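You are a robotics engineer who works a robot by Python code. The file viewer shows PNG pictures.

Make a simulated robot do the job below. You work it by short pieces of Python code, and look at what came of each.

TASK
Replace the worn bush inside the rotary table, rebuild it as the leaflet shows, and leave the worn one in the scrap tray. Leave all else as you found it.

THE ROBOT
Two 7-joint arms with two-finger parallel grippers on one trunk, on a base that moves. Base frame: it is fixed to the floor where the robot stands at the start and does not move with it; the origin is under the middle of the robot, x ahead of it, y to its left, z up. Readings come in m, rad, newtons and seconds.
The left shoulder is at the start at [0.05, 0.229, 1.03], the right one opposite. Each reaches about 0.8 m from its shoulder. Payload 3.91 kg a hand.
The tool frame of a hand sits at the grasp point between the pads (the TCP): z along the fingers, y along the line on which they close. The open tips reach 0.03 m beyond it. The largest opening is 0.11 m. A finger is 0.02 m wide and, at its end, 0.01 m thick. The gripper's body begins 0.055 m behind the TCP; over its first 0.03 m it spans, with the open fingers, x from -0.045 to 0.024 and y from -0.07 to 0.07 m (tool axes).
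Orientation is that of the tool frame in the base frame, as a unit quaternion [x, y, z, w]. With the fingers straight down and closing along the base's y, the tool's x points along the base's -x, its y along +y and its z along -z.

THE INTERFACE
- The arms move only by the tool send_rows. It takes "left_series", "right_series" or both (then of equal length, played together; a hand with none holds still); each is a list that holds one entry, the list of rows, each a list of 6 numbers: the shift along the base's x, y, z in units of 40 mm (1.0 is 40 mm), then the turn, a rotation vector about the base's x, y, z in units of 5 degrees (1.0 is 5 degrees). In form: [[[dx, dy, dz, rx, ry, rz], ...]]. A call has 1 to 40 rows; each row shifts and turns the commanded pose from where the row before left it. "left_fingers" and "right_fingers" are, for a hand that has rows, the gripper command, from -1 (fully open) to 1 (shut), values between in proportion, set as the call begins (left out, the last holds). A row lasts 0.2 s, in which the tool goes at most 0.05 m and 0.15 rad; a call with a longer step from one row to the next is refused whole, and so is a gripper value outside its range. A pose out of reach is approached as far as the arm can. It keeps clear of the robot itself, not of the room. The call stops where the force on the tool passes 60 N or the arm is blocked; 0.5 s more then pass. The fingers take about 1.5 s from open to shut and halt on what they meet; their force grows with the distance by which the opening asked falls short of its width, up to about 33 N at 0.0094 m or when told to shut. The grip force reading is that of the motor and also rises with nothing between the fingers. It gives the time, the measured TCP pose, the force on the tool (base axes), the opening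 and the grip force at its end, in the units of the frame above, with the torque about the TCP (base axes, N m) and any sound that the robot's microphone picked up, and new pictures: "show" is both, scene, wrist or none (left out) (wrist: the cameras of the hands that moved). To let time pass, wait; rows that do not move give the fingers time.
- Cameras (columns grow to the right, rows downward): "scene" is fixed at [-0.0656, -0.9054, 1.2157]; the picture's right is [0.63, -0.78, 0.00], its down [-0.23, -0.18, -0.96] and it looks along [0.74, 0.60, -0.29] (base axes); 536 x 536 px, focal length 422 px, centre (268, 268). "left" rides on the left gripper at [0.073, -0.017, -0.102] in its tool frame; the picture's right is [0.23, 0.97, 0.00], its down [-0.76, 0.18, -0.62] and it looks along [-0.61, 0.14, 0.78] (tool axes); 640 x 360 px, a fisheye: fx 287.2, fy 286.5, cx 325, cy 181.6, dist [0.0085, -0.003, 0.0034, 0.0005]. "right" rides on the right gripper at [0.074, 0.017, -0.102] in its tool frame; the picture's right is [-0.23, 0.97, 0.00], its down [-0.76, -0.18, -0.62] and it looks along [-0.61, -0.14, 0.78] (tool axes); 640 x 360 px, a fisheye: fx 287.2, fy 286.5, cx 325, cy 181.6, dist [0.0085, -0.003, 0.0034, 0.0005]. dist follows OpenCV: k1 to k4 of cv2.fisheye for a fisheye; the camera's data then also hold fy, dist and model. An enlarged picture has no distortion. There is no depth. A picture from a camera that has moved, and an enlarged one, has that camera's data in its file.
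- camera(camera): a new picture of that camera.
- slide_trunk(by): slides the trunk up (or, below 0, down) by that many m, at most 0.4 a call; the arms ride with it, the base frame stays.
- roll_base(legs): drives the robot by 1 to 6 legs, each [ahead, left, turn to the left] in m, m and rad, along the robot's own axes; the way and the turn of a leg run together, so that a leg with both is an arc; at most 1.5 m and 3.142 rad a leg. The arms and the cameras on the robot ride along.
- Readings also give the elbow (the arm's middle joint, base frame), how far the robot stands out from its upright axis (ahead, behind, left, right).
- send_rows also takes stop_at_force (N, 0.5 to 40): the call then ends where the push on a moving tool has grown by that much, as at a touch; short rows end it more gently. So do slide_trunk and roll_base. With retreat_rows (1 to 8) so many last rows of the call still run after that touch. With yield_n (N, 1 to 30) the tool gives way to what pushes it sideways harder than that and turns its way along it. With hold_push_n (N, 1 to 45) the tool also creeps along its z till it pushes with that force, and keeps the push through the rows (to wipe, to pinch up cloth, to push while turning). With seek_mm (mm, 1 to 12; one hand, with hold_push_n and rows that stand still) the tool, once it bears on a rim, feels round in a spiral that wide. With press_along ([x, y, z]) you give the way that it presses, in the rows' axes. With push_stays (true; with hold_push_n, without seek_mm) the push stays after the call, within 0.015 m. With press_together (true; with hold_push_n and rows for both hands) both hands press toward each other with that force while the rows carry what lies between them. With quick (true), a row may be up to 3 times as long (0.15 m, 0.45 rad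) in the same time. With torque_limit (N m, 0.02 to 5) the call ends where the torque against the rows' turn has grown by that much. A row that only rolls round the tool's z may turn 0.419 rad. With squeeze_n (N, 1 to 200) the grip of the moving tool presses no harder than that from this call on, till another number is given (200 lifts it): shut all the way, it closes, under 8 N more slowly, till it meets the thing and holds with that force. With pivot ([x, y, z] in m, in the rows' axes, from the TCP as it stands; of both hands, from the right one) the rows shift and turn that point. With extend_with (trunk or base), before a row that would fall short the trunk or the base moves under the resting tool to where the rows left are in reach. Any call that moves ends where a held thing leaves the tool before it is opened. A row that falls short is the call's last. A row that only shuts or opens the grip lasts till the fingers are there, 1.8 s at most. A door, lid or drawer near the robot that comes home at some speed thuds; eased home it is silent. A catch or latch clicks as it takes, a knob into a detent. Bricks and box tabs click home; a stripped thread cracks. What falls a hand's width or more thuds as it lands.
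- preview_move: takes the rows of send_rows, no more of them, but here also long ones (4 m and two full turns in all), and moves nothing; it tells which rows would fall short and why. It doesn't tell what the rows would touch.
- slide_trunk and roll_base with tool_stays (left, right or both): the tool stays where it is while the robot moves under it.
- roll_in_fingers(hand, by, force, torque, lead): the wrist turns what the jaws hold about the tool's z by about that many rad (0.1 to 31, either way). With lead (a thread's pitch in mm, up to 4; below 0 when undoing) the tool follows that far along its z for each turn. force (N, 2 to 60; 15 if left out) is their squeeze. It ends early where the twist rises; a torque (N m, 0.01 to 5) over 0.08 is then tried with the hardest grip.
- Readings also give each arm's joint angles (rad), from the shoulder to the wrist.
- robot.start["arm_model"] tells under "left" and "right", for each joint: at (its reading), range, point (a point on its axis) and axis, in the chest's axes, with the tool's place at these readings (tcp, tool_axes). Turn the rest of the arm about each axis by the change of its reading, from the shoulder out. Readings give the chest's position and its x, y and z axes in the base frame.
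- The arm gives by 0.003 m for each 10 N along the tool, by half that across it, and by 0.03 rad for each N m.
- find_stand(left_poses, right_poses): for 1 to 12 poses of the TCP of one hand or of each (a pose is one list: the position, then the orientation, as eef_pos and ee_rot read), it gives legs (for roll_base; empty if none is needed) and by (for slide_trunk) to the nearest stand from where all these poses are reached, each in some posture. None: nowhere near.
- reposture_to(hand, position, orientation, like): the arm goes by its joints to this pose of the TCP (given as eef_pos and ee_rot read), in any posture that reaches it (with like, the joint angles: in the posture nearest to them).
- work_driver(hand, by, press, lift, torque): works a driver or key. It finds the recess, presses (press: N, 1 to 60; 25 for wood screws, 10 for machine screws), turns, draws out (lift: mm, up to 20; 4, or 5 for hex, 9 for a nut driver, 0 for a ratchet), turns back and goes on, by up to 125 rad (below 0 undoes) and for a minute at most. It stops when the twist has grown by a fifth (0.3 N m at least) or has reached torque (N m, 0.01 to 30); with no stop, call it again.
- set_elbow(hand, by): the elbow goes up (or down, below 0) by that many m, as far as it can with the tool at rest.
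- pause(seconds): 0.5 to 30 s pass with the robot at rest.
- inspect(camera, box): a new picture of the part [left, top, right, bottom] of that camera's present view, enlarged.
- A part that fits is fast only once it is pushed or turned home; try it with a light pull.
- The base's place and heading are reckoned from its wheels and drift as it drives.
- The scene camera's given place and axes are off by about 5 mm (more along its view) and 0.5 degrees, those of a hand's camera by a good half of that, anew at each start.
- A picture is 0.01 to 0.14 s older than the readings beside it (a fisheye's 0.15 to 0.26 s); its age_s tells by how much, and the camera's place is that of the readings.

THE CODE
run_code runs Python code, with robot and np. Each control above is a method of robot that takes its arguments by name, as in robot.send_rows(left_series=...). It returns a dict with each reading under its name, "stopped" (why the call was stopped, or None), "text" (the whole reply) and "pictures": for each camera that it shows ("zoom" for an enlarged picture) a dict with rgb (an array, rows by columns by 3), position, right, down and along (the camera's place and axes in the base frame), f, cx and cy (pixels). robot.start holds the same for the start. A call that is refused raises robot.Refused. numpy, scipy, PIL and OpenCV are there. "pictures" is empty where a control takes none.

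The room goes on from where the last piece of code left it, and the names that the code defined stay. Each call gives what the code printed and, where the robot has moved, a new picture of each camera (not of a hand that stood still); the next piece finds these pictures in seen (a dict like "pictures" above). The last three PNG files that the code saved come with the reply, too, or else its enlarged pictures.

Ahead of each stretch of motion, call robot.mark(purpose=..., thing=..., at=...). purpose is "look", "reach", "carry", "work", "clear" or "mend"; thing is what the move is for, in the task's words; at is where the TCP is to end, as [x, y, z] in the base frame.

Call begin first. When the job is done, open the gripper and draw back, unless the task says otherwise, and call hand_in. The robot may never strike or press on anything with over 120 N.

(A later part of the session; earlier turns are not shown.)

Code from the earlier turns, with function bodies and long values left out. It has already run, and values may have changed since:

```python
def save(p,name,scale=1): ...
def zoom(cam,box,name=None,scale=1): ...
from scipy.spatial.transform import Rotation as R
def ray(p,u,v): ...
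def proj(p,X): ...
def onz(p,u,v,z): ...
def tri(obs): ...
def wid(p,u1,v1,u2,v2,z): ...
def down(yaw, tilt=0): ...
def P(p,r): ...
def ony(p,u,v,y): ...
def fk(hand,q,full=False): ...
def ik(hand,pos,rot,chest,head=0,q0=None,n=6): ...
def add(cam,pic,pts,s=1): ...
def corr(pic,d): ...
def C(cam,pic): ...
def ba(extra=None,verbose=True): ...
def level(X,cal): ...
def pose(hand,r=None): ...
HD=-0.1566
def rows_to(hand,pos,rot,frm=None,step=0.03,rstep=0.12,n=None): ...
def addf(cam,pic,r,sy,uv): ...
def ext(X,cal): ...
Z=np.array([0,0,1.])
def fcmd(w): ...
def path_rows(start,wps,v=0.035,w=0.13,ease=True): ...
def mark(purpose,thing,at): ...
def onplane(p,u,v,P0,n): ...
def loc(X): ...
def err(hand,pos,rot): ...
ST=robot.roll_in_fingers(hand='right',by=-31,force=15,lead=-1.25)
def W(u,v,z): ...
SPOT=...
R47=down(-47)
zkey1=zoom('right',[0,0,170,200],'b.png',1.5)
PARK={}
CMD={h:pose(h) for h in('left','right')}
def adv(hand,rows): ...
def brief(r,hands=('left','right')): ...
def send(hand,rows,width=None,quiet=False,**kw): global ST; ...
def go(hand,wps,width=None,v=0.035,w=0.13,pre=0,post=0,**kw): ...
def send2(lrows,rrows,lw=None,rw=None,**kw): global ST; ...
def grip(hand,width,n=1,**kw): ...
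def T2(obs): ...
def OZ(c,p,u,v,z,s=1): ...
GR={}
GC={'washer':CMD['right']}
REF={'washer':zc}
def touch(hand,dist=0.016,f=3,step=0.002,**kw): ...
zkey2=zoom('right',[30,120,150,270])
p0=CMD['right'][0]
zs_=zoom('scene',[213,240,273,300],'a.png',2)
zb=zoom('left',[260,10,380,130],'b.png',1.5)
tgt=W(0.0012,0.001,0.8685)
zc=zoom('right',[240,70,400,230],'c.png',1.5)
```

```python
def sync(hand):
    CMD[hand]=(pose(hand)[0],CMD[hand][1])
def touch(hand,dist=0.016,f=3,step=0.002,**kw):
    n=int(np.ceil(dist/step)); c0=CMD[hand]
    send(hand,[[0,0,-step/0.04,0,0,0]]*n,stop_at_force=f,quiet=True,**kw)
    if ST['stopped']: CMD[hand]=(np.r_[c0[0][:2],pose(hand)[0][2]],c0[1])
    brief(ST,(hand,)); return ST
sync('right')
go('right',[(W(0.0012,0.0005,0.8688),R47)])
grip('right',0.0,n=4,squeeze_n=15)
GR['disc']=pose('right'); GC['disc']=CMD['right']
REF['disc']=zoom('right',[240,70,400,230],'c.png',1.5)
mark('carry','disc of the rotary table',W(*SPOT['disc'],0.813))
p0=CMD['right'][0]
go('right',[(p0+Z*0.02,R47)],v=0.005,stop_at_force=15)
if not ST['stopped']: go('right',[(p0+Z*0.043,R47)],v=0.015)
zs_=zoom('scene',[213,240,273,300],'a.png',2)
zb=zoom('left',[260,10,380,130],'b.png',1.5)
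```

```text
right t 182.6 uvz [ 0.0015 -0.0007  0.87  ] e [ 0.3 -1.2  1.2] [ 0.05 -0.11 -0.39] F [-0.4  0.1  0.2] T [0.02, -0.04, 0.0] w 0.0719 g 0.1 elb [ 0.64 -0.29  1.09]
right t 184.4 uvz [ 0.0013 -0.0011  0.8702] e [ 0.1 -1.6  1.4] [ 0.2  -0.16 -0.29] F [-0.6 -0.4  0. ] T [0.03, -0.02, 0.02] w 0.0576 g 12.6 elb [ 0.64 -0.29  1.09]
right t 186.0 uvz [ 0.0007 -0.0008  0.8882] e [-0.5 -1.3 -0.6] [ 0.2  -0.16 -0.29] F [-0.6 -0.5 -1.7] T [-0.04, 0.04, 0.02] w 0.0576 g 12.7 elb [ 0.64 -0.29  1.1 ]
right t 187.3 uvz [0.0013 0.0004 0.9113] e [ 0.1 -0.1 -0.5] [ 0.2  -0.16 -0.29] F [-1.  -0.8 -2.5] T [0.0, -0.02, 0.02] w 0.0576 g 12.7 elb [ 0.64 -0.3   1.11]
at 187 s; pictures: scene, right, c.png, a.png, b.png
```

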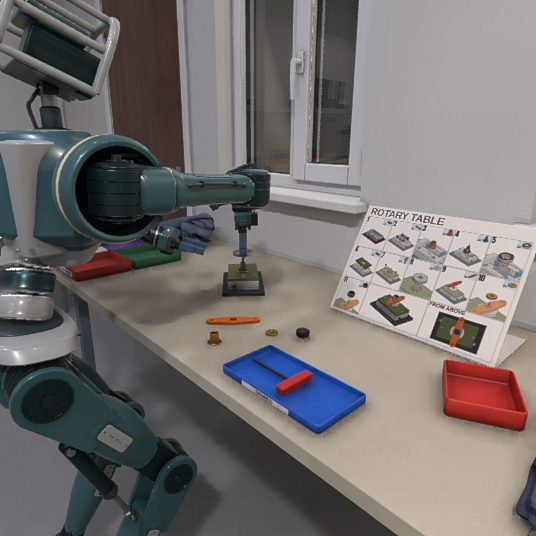

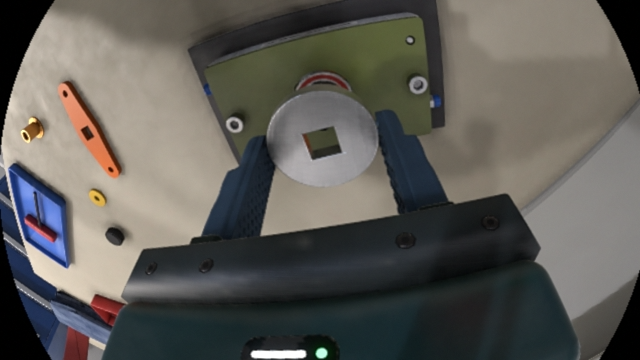

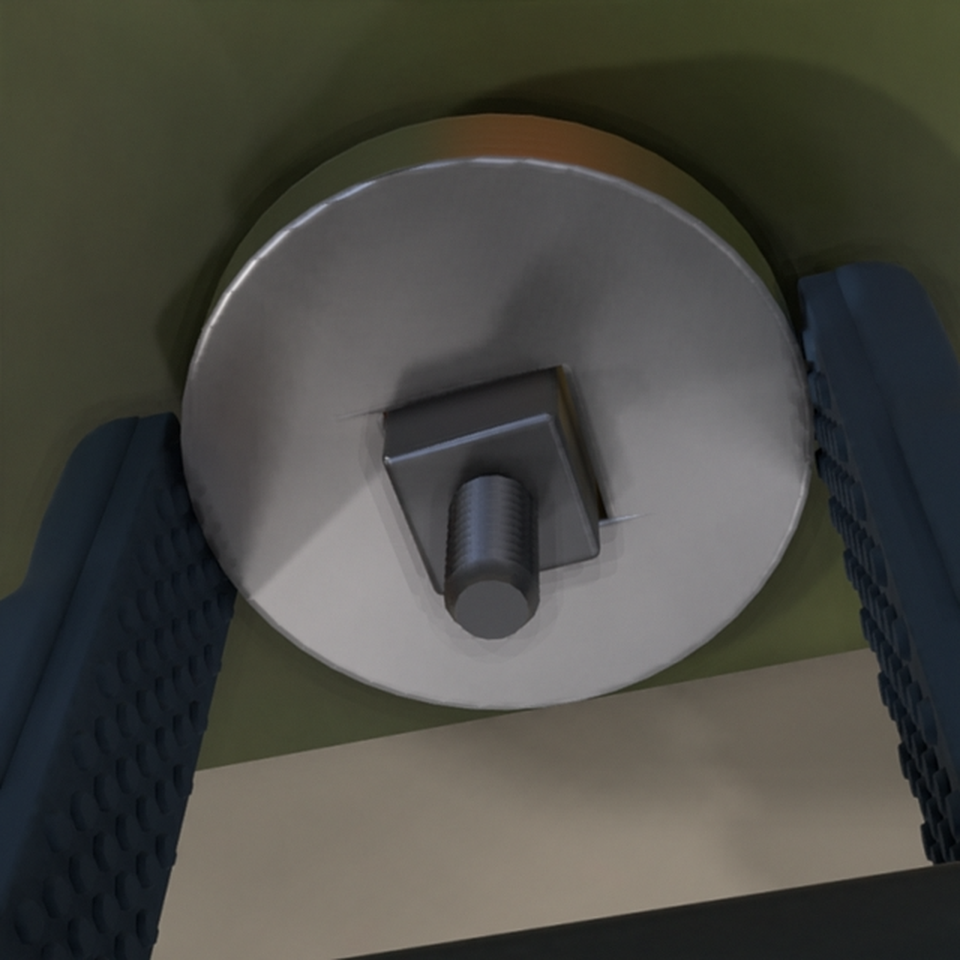

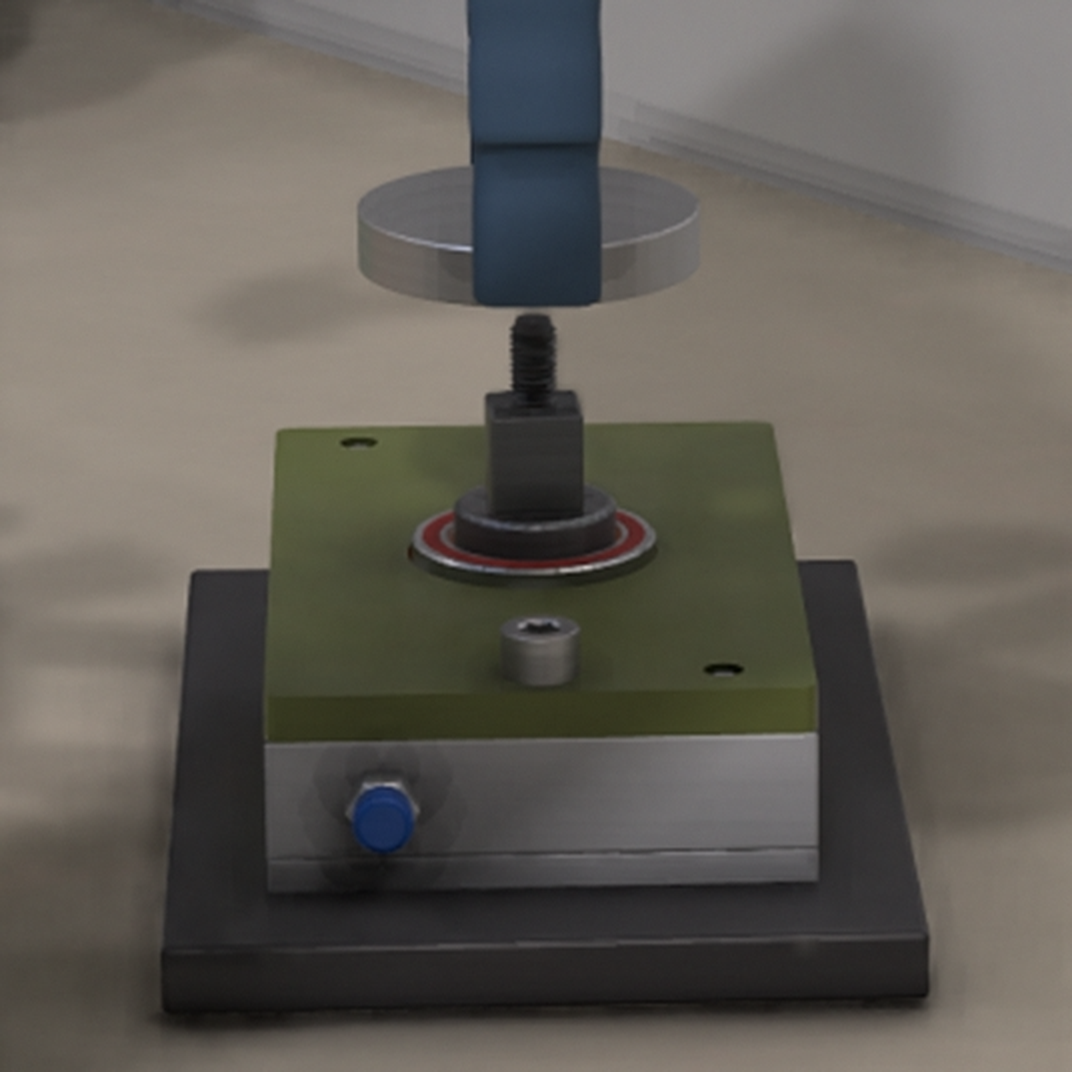

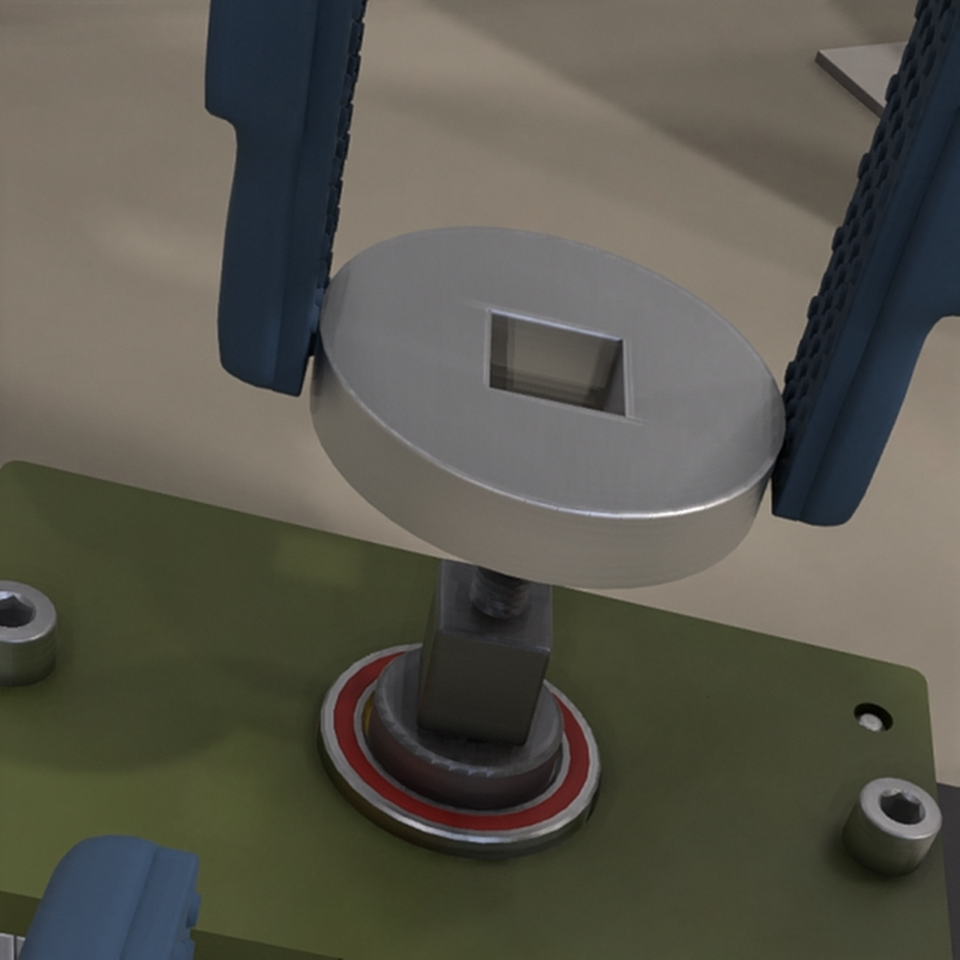

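```python
REF['disc_up']=(zs_,zb,pose('right'))
go('right',[(W(-0.05,0.006,0.915),R47),(W(*SPOT['disc'],0.86),R47),(W(*SPOT['disc'],0.823),R47)],v=0.025)
touch('right',0.016)
PARK['disc']=pose('right'); REF['disc_park']=zoom('right',[240,70,400,230])
mark('clear','disc of the rotary table',W(*SPOT['disc'],0.85))
grip('right',0.075)
zks=zoom('scene',[240,335,325,420],'a.png',2)
save(zkey2,'b.png',1.5)
```

```text
right t 190.1 uvz [-0.1777  0.02    0.8241] e [ 2.3 -0.   1.1] [ 0.2  -0.16 -0.29] F [-0.1  0.2 -0.7] T [0.03, 0.02, 0.01] w 0.0576 g 13.1 elb [ 0.57 -0.45  1.07]
right t 192.2 uvz [-0.1806  0.0185  0.8126] e [-0.6 -1.5  0. ] [ 0.2  -0.16 -0.29] F [-0.5  0.2 -1.1] T [0.01, 0.0, 0.0] w 0.0576 g 12.8 elb [ 0.57 -0.45  1.07]
  >> ["stopped in row 8 (right hand): the force on the tool changed by as much as was asked; the commanded pose now lies on the row's line, as far along as the tool got"]
right t 192.8 uvz [-0.1806  0.0183  0.8127] e [-0.6 -1.7  0.1] [ 0.2  -0.16 -0.29] F [ 0.1  0.  -0.2] T [0.0, 0.01, 0.0] w 0.0747 g 0.1 elb [ 0.57 -0.45  1.07]
at 193 s; pictures: scene, right, a.png, b.png
```

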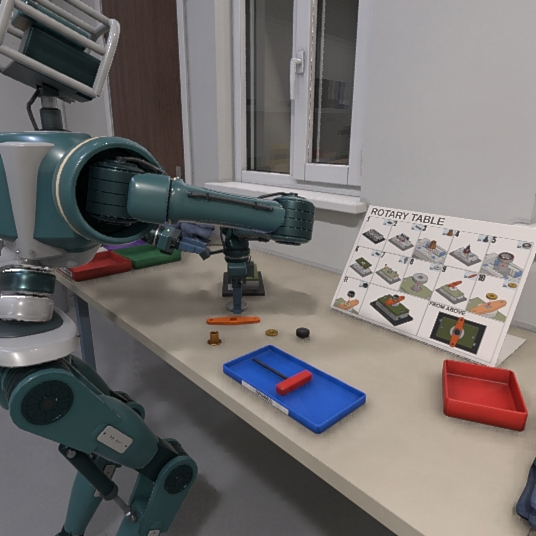

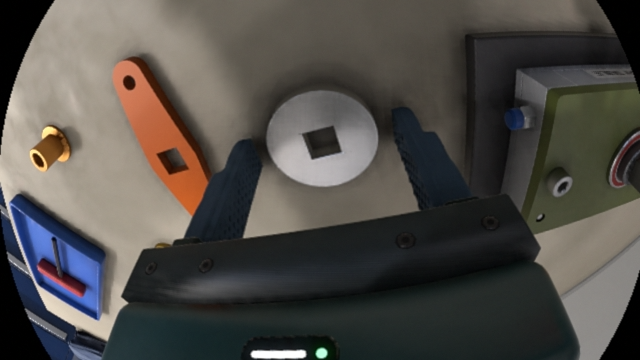

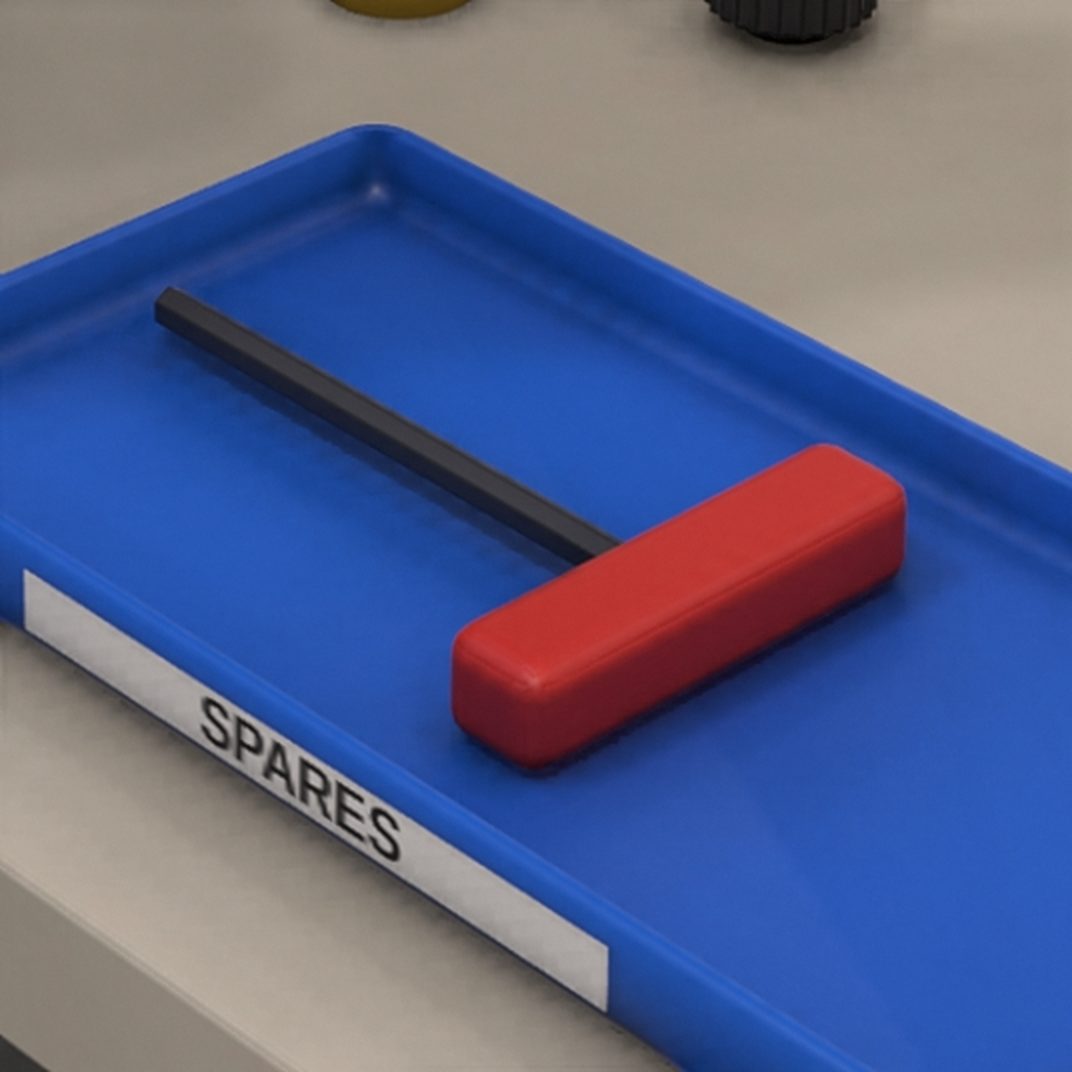

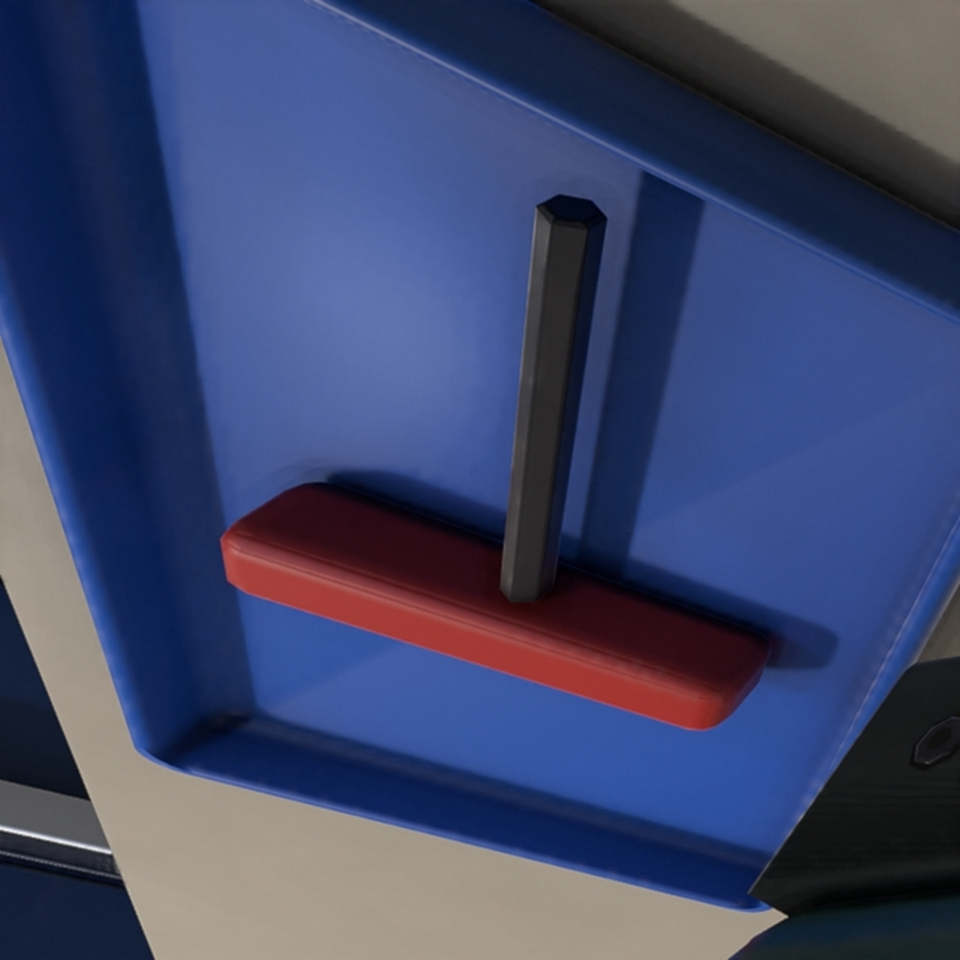

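```python
def T3(obs):
    X,e=tri([(C(c,p),u/s,v/s) for c,p,u,v,s in obs]); return X,e
tip,e=T3([('scene',zks,163,303,2),('right',zkey2,572,208,1.5),('right',zkey1,234,490,1.5)]);print(tip,e)
print(T3([('right',zkey2,572,208,1.5),('right',zkey1,234,490,1.5)]),T3([('right',zkey2,527,587,1.5),('right',zkey1,276,828,1.5)]))
for z in (0.792,):
    a=onz(C('right',zkey2),572/1.5,208/1.5,z);b=onz(C('right',zkey2),527/1.5,587/1.5,z);print(a,b,np.linalg.norm(a-b),np.degrees(np.arctan2(*(a-b)[1::-1])))
for uv in ((450,640),(530,690),(912,487),(828,438)): print(onz(C('scene',zks),uv[0]/2,uv[1]/2,0.801))
for uv in ((218,540),(700,735),(722,695)): print(onz(C('right',zkey2),uv[0]/1.5,uv[1]/1.5,0.801))
CH=np.array(ST['chest position'])
qr=np.array([0.4,1.7,-1.0,2.1,-1.7,0.87,-1.2]); ql=np.array([1.6,0.5,-1.5,1.6,-1.4,1.5,-1.0])
for H in ([0.66,-0.10,1.0],[0.70,-0.15,1.0]):
  for a in (0,25,50):
    for t in (65,90):
        rr_=down(a,t); s=rr_.apply([1,0,0]); zr_=rr_.apply([0,0,1])
        q,e,m=ik('right',np.array(H)+s*0.035-zr_*0.022,rr_,CH,HD,q0=qr,n=1)
        out=[]
        for flip in (0,180):
            rl_=down(a,t-90)*R.from_euler('z',flip,degrees=True)
            q2,e2,m2=ik('left',np.array(H)-s*0.012,rl_,CH,HD,q0=ql,n=1); out.append((q2.round(1),round(e2,1),round(m2,2)))
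        print(H,a,t,q.round(1),round(e,1),round(m,2),out)
```

```text
[ 0.5096 -0.4135  0.7952] [0.0014, 0.0013, 0.0023]
(array([ 0.5047, -0.4183,  0.7893]), [0.0004, 0.0004]) (array([ 0.4896, -0.521 ,  0.7902]), [0.0004, 0.0004])
[ 0.5074 -0.4151  0.792 ] [ 0.4919 -0.5168  0.792 ] 0.10285782809185501 81.32801985484794
[ 0.4567 -0.51    0.801 ]
[ 0.4541 -0.5259  0.801 ]
[ 0.5313 -0.538   0.801 ]
[ 0.5348 -0.5208  0.801 ]
[ 0.4556 -0.5115  0.801 ]
[ 0.5261 -0.539   0.801 ]
[ 0.5303 -0.5202  0.801 ]
[0.66, -0.1, 1.0] 0 65 [ 2.2 -0.2 -2.1  2.5 -2.3  1.7 -0.4] 0.7 0.0 [(array([ 1.9,  0.2, -1.8,  1.6, -0.8,  1.5, -1.7]), np.float64(0.0), np.float64(0.54)), (array([ 1.9,  0.2, -1.8,  1.6, -0.8,  1.5,  1.4]), np.float64(0.0), np.float64(0.55))]
[0.66, -0.1, 1.0] 0 90 [ 2.1 -0.4 -2.4  2.4 -2.6  2.  -0.2] 2.7 0.0 [(array([ 2. ,  0.2, -1.8,  1.9, -1.2,  1.4, -1.4]), np.float64(0.0), np.float64(0.63)), (array([ 2. ,  0.2, -1.8,  1.9, -1.2,  1.4,  1.7]), np.float64(0.0), np.float64(0.63))]
[0.66, -0.1, 1.0] 25 65 [ 2.4 -0.2 -2.5  2.5 -2.9  1.3 -0.3] 5.1 0.0 [(array([ 1.8,  0.4, -1.7,  1.8, -0.9,  1.3, -1.2]), np.float64(0.0), np.float64(0.66)), (array([ 1.8,  0.4, -1.7,  1.8, -0.9,  1.3,  1.9]), np.float64(0.0), np.float64(0.68))]
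[0.66, -0.1, 1.0] 25 90 [-0.2  0.5 -0.5  2.5 -2.9  0.5 -3. ] 4.4 0.0 [(array([ 2. ,  0.2, -1.8,  1.9, -1.2,  1.4, -1. ]), np.float64(0.0), np.float64(0.63)), (array([ 2. ,  0.2, -1.8,  1.9, -1.2,  1.3,  2.2]), np.float64(0.0), np.float64(0.63))]
[0.66, -0.1, 1.0] 50 65 [ 1.   1.  -1.3  2.5 -2.5  0.6 -2.5] 1.6 0.0 [(array([ 1.7,  0.5, -1.6,  1.9, -1.1,  1.2, -0.7]), np.float64(0.0), np.float64(0.6)), (array([ 2.6, -0. , -2.6,  1.9, -2.9, -0.7, -1.8]), np.float64(1.1), np.float64(0.0))]
[0.66, -0.1, 1.0] 50 90 [ 0.1  0.9 -0.8  2.4 -2.7  0.2 -2.9] 0.0 0.09 [(array([ 2. ,  0.2, -1.8,  1.9, -1.2,  1.4, -0.5]), np.float64(0.0), np.float64(0.63)), (array([ 2.2,  0.2, -2. ,  1.9, -1. ,  1.2,  2.5]), np.float64(0.0), np.float64(0.5))]
[0.7, -0.15, 1.0] 0 65 [ 2.2  0.  -2.3  2.5 -2.6  1.6 -0.5] 1.4 0.0 [(array([ 1.9,  0. , -1.8,  1.3, -0.8,  1.5, -1.8]), np.float64(0.0), np.float64(0.45)), (array([ 1.9,  0. , -1.8,  1.3, -0.8,  1.5,  1.3]), np.float64(0.0), np.float64(0.45))]
[0.7, -0.15, 1.0] 0 90 [-0.3  0.3 -0.3  2.5 -2.9  0.6 -3. ] 9.1 0.0 [(array([ 2. ,  0.1, -1.8,  1.6, -1.2,  1.4, -1.5]), np.float64(0.0), np.float64(0.49)), (array([ 2. ,  0.1, -1.8,  1.6, -1.2,  1.4,  1.6]), np.float64(0.0), np.float64(0.49))]
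[0.7, -0.15, 1.0] 25 65 [ 0.5  0.8 -0.8  2.5 -2.8  1.1 -2.5] 3.0 0.0 [(array([ 1.8,  0.2, -1.7,  1.5, -0.9,  1.4, -1.4]), np.float64(0.0), np.float64(0.59)), (array([ 1.8,  0.2, -1.7,  1.5, -0.9,  1.4,  1.8]), np.float64(0.0), np.float64(0.59))]
[0.7, -0.15, 1.0] 25 90 [-0.2  0.5 -0.4  2.5 -2.9  0.5 -3. ] 1.7 0.0 [(array([ 2. ,  0.1, -1.8,  1.6, -1.2,  1.4, -1.1]), np.float64(0.0), np.float64(0.49)), (array([ 2. ,  0.1, -1.8,  1.6, -1.2,  1.4,  2. ]), np.float64(0.0), np.float64(0.48))]
[0.7, -0.15, 1.0] 50 65 [ 1.3  1.2 -1.6  2.4 -2.4  0.4 -2.5] 0.0 0.08 [(array([ 1.7,  0.3, -1.6,  1.6, -1.1,  1.3, -0.8]), np.float64(0.0), np.float64(0.71)), (array([ 2.5, -0.1, -2.6,  1.7, -2.9, -0.8, -1.8]), np.float64(1.0), np.float64(0.0))]
[0.7, -0.15, 1.0] 50 90 [ 0.3  1.  -0.9  2.3 -2.6  0.  -2.8] 0.0 0.22 [(array([ 2. ,  0.1, -1.8,  1.6, -1.2,  1.4, -0.7]), np.float64(0.0), np.float64(0.49)), (array([ 2.1,  0.1, -1.9,  1.6, -1.1,  1.3,  2.4]), np.float64(0.0), np.float64(0.46))]
at 193 s; pictures: none, as the robot has not moved
```

```python
RK=down(-98.6)
kg=np.array([0.4955,-0.4925,0.815])
mark('reach','hex key',kg)
rows=path_rows(CMD['right'],[(W(*SPOT['disc'],0.865),R47),(np.array([0.56,-0.40,0.89]),down(-85)),(kg+Z*0.045,RK)])
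print(robot.preview_move(right_series=[rows+path_rows((kg+Z*0.045,RK),[(kg,RK)])])['text'])
send('right',rows[:4],quiet=True)
send('right',rows[4:],0.035)
zk3=zoom('right',[200,0,440,240],'a.png',2)
```

```text
every row is in reach
right t 196.5 uvz [-0.5431 -0.0611  0.8585] e [-1.2 -1.  -1.5] [ 0.11 -0.    0.  ] F [-0.8 -0.8  0.4] T [0.01, 0.02, 0.01] w 0.0353 g 0.0 elb [ 0.22 -0.55  1.14]
at 197 s; pictures: scene, right, a.png
```

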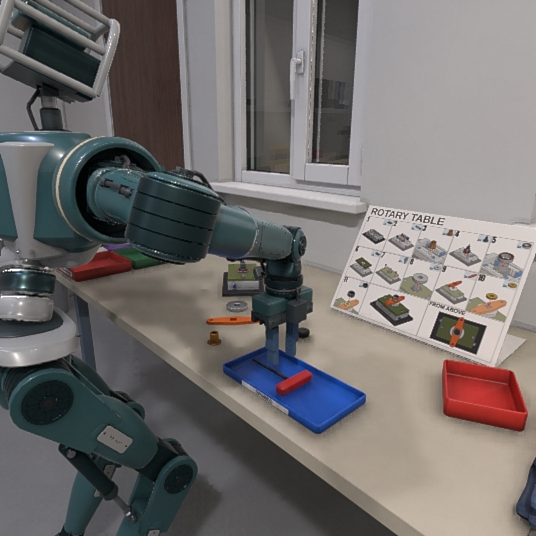

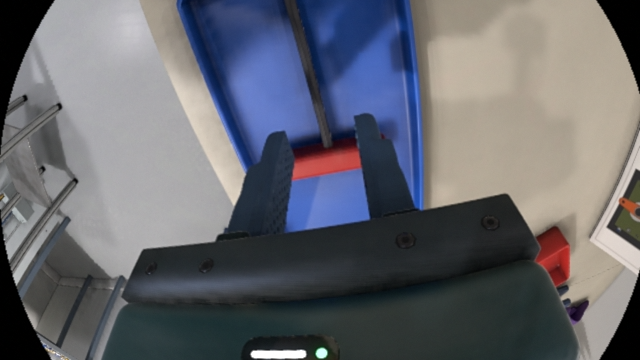

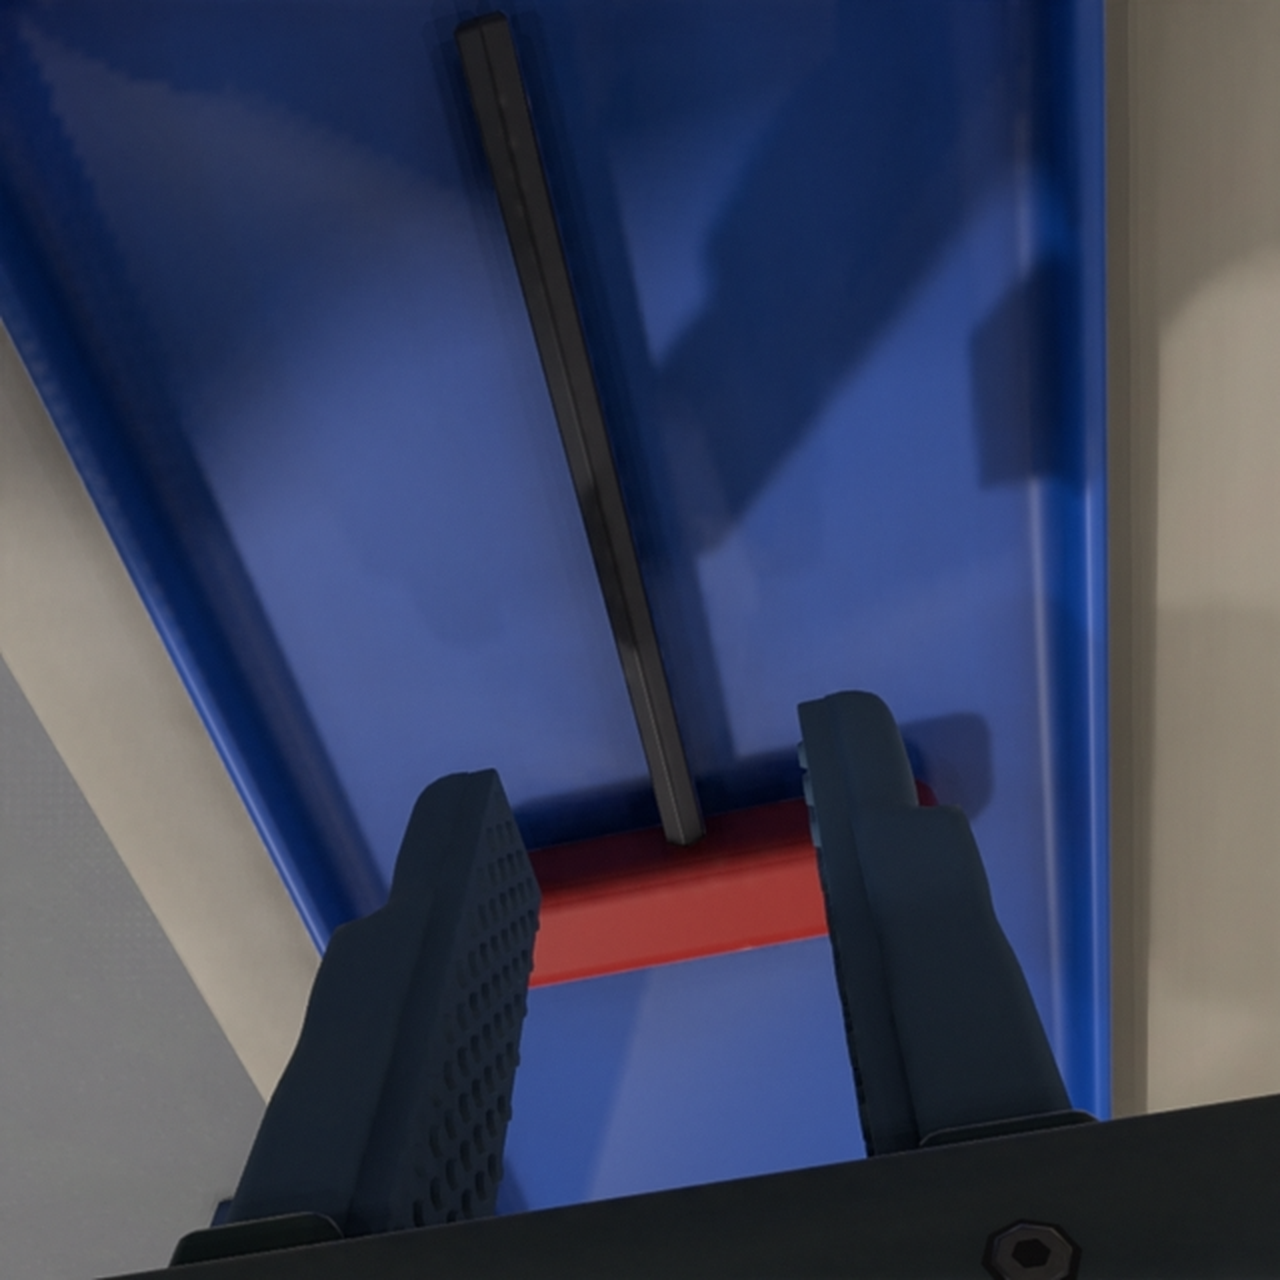

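```python
tip,e=T3([('right',zk3,480,17,2),('right',zkey2,572,208,1.5),('right',zkey1,234,490,1.5)]);print(tip,e)
root,e=T3([('right',zk3,684,832,2),('right',zkey2,527,587,1.5),('right',zkey1,276,828,1.5)]);print(root,e)
a=onz(C('right',zk3),240,8.5,0.791);b=onz(C('right',zk3),342,416,0.791);print(a,b,np.linalg.norm(a-b),np.degrees(np.arctan2(*(a-b)[1::-1])))
print([onz(C('right',zk3),u/2,v/2,0.80) for u,v in((680,885),(680,960))])
```

```text
[ 0.505  -0.4175  0.7899] [0.0008, 0.0006, 0.0007]
[ 0.4888 -0.5211  0.7897] [0.0012, 0.0009, 0.0006]
[ 0.5046 -0.4169  0.791 ] [ 0.4882 -0.5195  0.791 ] 0.10393052734399257 80.89459772608791
[array([ 0.486 , -0.5231,  0.8   ]), array([ 0.4807, -0.5366,  0.8   ])]
at 197 s; pictures: none, as the robot has not moved
```

```python
RK=down(-99.0); kd=np.array([np.cos(np.radians(81)),np.sin(np.radians(81)),0])
kroot=np.array([0.4883,-0.5203,0.7902]); kg=kroot+kd*0.026; kg[2]=0.815
mark('reach','hex key',kg)
go('right',[(kg+Z*0.01,RK)],v=0.02,quiet=True)
go('right',[(kg,RK)],v=0.004,stop_at_force=4)
print(pose('right')[0]-kg)
grip('right',0.0,n=4,squeeze_n=25)
GR['key']=pose('right');GC['key']=CMD['right']
zk4=zoom('right',[200,0,440,240],'a.png',2)
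zoom('scene',[240,335,325,420],'b.png',1.5)
```

```text
right t 198.9 uvz [-0.5441 -0.0602  0.8147] e [ 1.5 -0.6 -0.3] [ 0.   -0.   -0.08] F [-0.1  0.1 -0.1] T [-0.03, 0.02, 0.01] w 0.0353 g 0.0 elb [ 0.23 -0.56  1.14]
[ 0.0015  0.0006 -0.0003]
right t 200.8 uvz [-0.5441 -0.06    0.8148] e [ 1.5 -0.5 -0.2] [ 0.   -0.   -0.08] F [-0.2  0.5 -0.5] T [0.02, 0.0, -0.03] w 0.005 g 32.8 elb [ 0.23 -0.56  1.14]
at 201 s; pictures: scene, right, a.png, b.png
```

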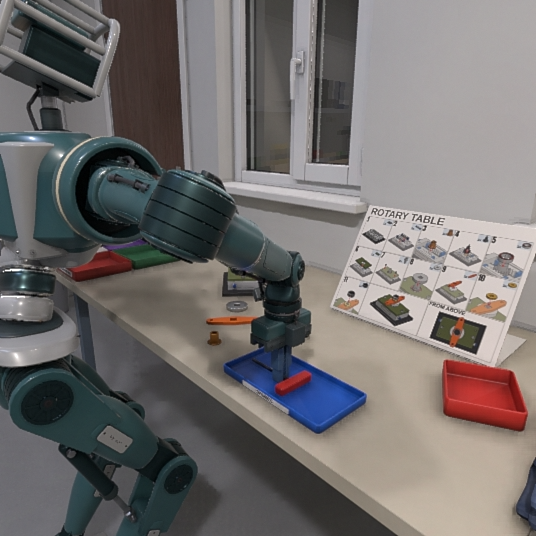

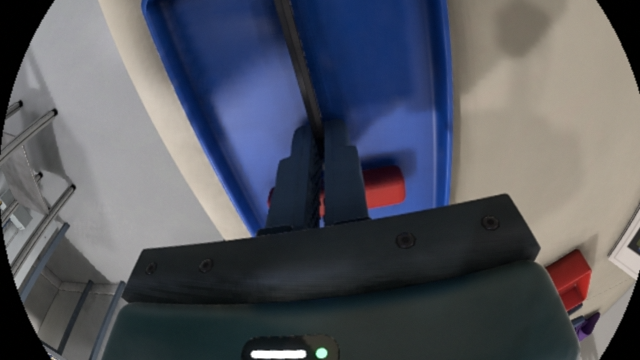

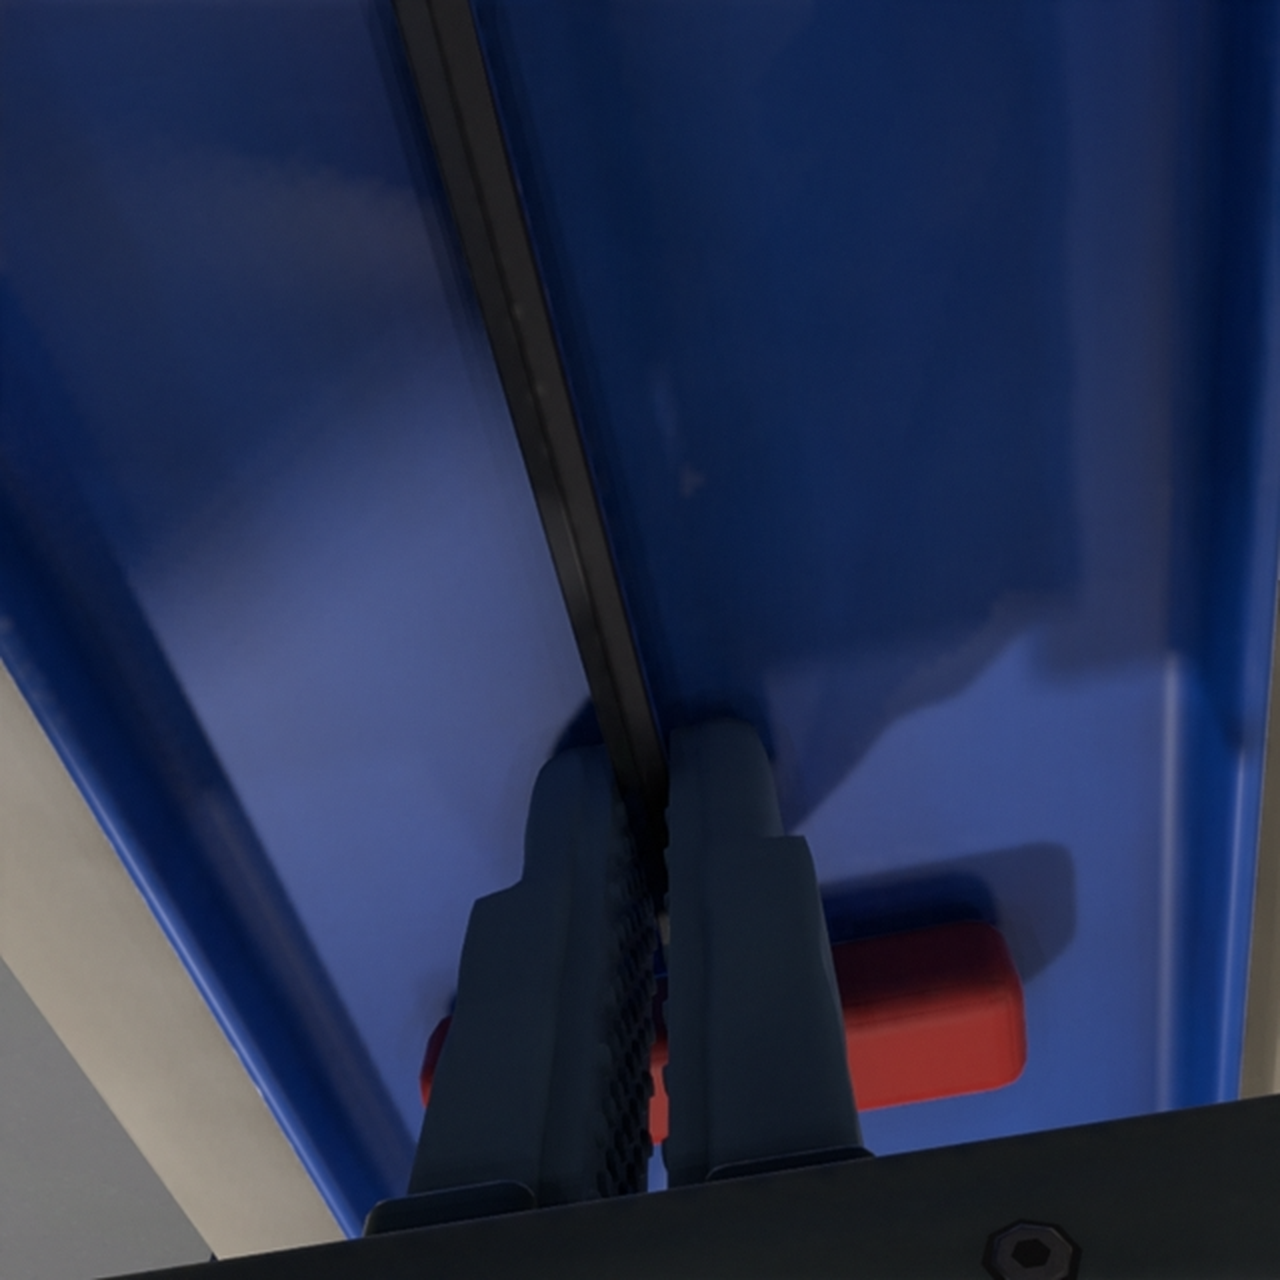

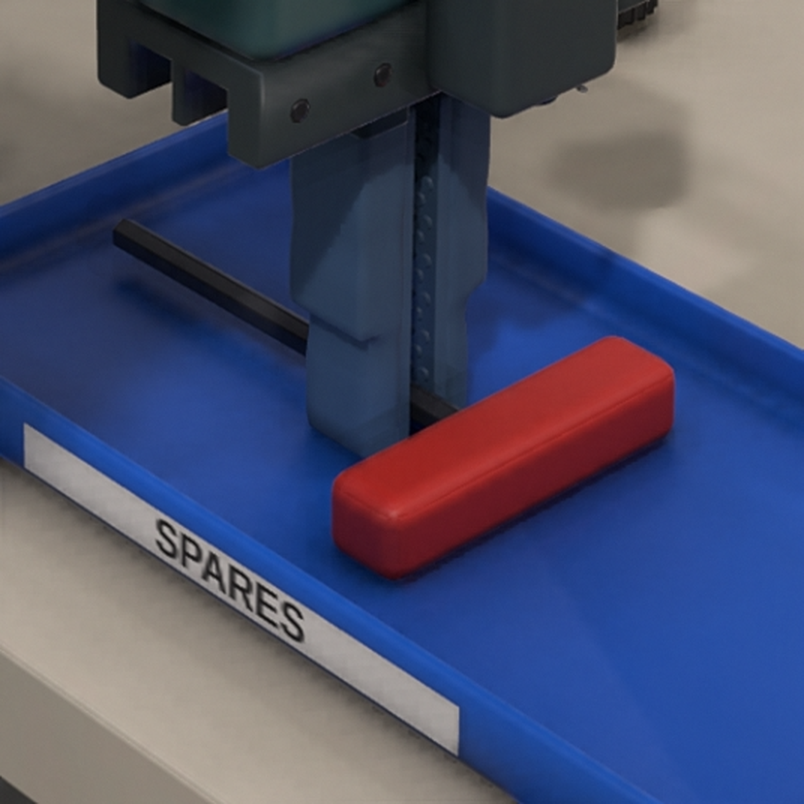

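```python
HC=np.array([-0.0358,0,0.0246])  # handle centre in right tool frame
def handover(H,a,t):
    rr_=down(a,t); pr=np.array(H)-rr_.apply(HC); rl_=down(a,t-90); pl=np.array(H)-rl_.apply([0,0,0.012]); return pr,rr_,pl,rl_
for H,a,t in (([0.73,-0.08,1.02],55,90),([0.73,-0.08,1.02],55,75),([0.72,-0.05,1.03],60,80)):
    pr,rr_,pl,rl_=handover(H,a,t)
    rrows=path_rows(CMD['right'],[(CMD['right'][0]+Z*0.06,RK),(np.array([0.66,-0.36,0.96]),down(-35,20)),(pr,rr_)],w=0.14,v=0.04)
    lrows=path_rows(CMD['left'],[(np.array([0.72,0.08,1.04]),down(100,-35)),(pl-rl_.apply([0,0,0.07]),rl_)],w=0.14)
    n=max(len(rrows),len(lrows));z=[[0.0]*6]
    print(H,a,t,len(rrows),len(lrows))
    print(robot.preview_move(right_series=[rrows+z*(n-len(rrows))+z*3],left_series=[z*(n-len(lrows))+lrows+rows_to('left',pl,rl_,frm=(pl-rl_.apply([0,0,0.07]),rl_),n=3)])['text'])
```

```text
[0.73, -0.08, 1.02] 55 90 26 16
right hand would fall short: row 16, 17, 18, 19, 20, 21 (row 16: joint 4 at its end (1 is at the shoulder); short by 0.019 m and 0.14 rad; another posture of the arm reaches the last pose; with extend_with the robot looks for a place from which the rows are in reach)
[0.73, -0.08, 1.02] 55 75 25 15
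right hand would fall short: row 17, 19 (row 17: joint 4 at its end (1 is at the shoulder); short by 0.021 m and 0.14 rad; another posture of the arm reaches the last pose; with extend_with the robot looks for a place from which the rows are in reach)
[0.72, -0.05, 1.03] 60 80 26 14
right hand would fall short: row 16, 17, 18, 19 (row 16: joint 4 at its end (1 is at the shoulder); short by 0.01 m and 0.07 rad; another posture of the arm reaches the last pose; with extend_with the robot looks for a place from which the rows are in reach)
at 201 s; pictures: scene
```

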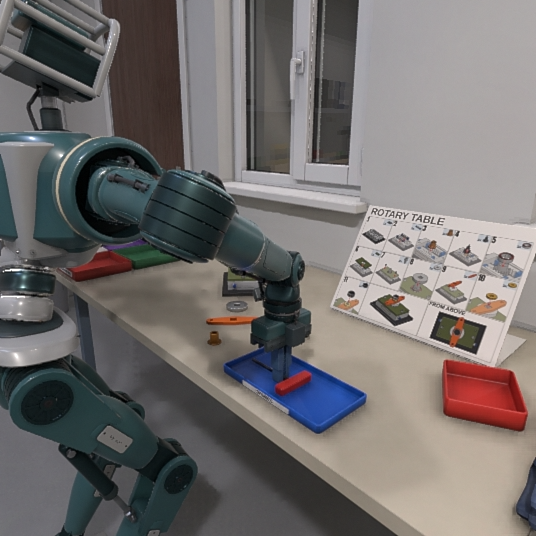

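```python
pr,rr_,pl,rl_=handover([0.74,-0.07,1.02],55,80)
HWP=[(np.array([0.68,-0.38,0.94]),down(-35,5)),(np.array([0.76,-0.22,0.98]),down(15,40))]
rrows=path_rows(CMD['right'],[(CMD['right'][0]+Z*0.06,RK)]+HWP+[(pr,rr_)],w=0.14,v=0.04)
lrows=path_rows(CMD['left'],[(np.array([0.72,0.08,1.04]),down(100,-35)),(pl-rl_.apply([0,0,0.07]),rl_)],w=0.13)
n=max(len(rrows),len(lrows));z=[[0.0]*6]
print(len(rrows),len(lrows))
print(robot.preview_move(right_series=[rrows+z*(n-len(rrows))+z*3],left_series=[z*(n-len(lrows))+lrows+rows_to('left',pl,rl_,frm=(pl-rl_.apply([0,0,0.07]),rl_),n=3)])['text'])
S=seen['scene']
print('leaflet',[tri([(C('scene',S),u,v),(C('left',B),a,b)]) for B,u,v,a,b in []])
```

```text
27 16
every row is in reach
leaflet []
at 201 s; pictures: scene
```

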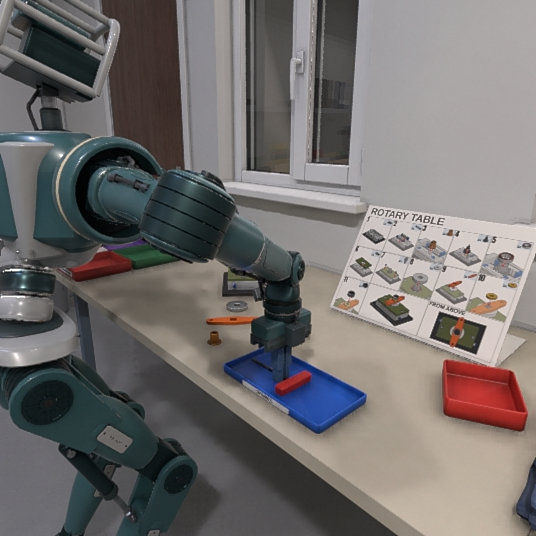

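```python
mark('carry','hex key',pr)
lr=z*(n-len(lrows))+lrows
send2(lr[:17],rrows[:17],lw=0.11)
if not ST['stopped'] and ST['right_elbow'][2]>0.98 and ST['right_width']>0.003:
    send2(lr[17:],rrows[17:])
    print(ST['right_joint angles'],ST['left_joint angles'])
zh=zoom('left',[210,20,430,240],'a.png',2)
```

```text
left t 204.8 uvz [0.0112 0.1877 1.0029] e [ 1.3 -0.9 -0.8] [ 0.28  0.2  -0.17] F [ 0.6 -0.   0.9] T [0.0, 0.02, 0.01] w 0.1099 g 0.0 elb [0.55 0.43 1.02]
right t 204.8 uvz [-0.1993 -0.0551  0.9696] e [ 0.4 -0.  -1.6] [-0.16 -0.21 -0.23] F [-0.1  0.4 -1.9] T [0.01, 0.01, 0.06] w 0.005 g 32.9 elb [ 0.49 -0.53  1.13]
left t 207.3 uvz [-0.0607  0.0844  1.1011] e [ 0.3 -0.6  0.3] [ 0.15  0.04 -0.13] F [-0.2  0.3 -0.8] T [0.03, -0.03, 0.02] w 0.1099 g 0.1 elb [0.71 0.24 1.17]
right t 207.3 uvz [-0.1046  0.0753  0.9892] e [ 0.1 -0.4  0.2] [ 0.12 -0.22  0.2 ] F [ 0.2  0.4 -0.7] T [-0.02, -0.03, 0.03] w 0.005 g 32.8 elb [ 0.48 -0.52  1.02]
[1.009, 0.869, -1.36, 2.231, -2.737, 0.283, -2.379] [1.696, 0.386, -1.223, 1.6, -1.306, 1.831, -0.728]
at 207 s; pictures: scene, right, left, a.png
```

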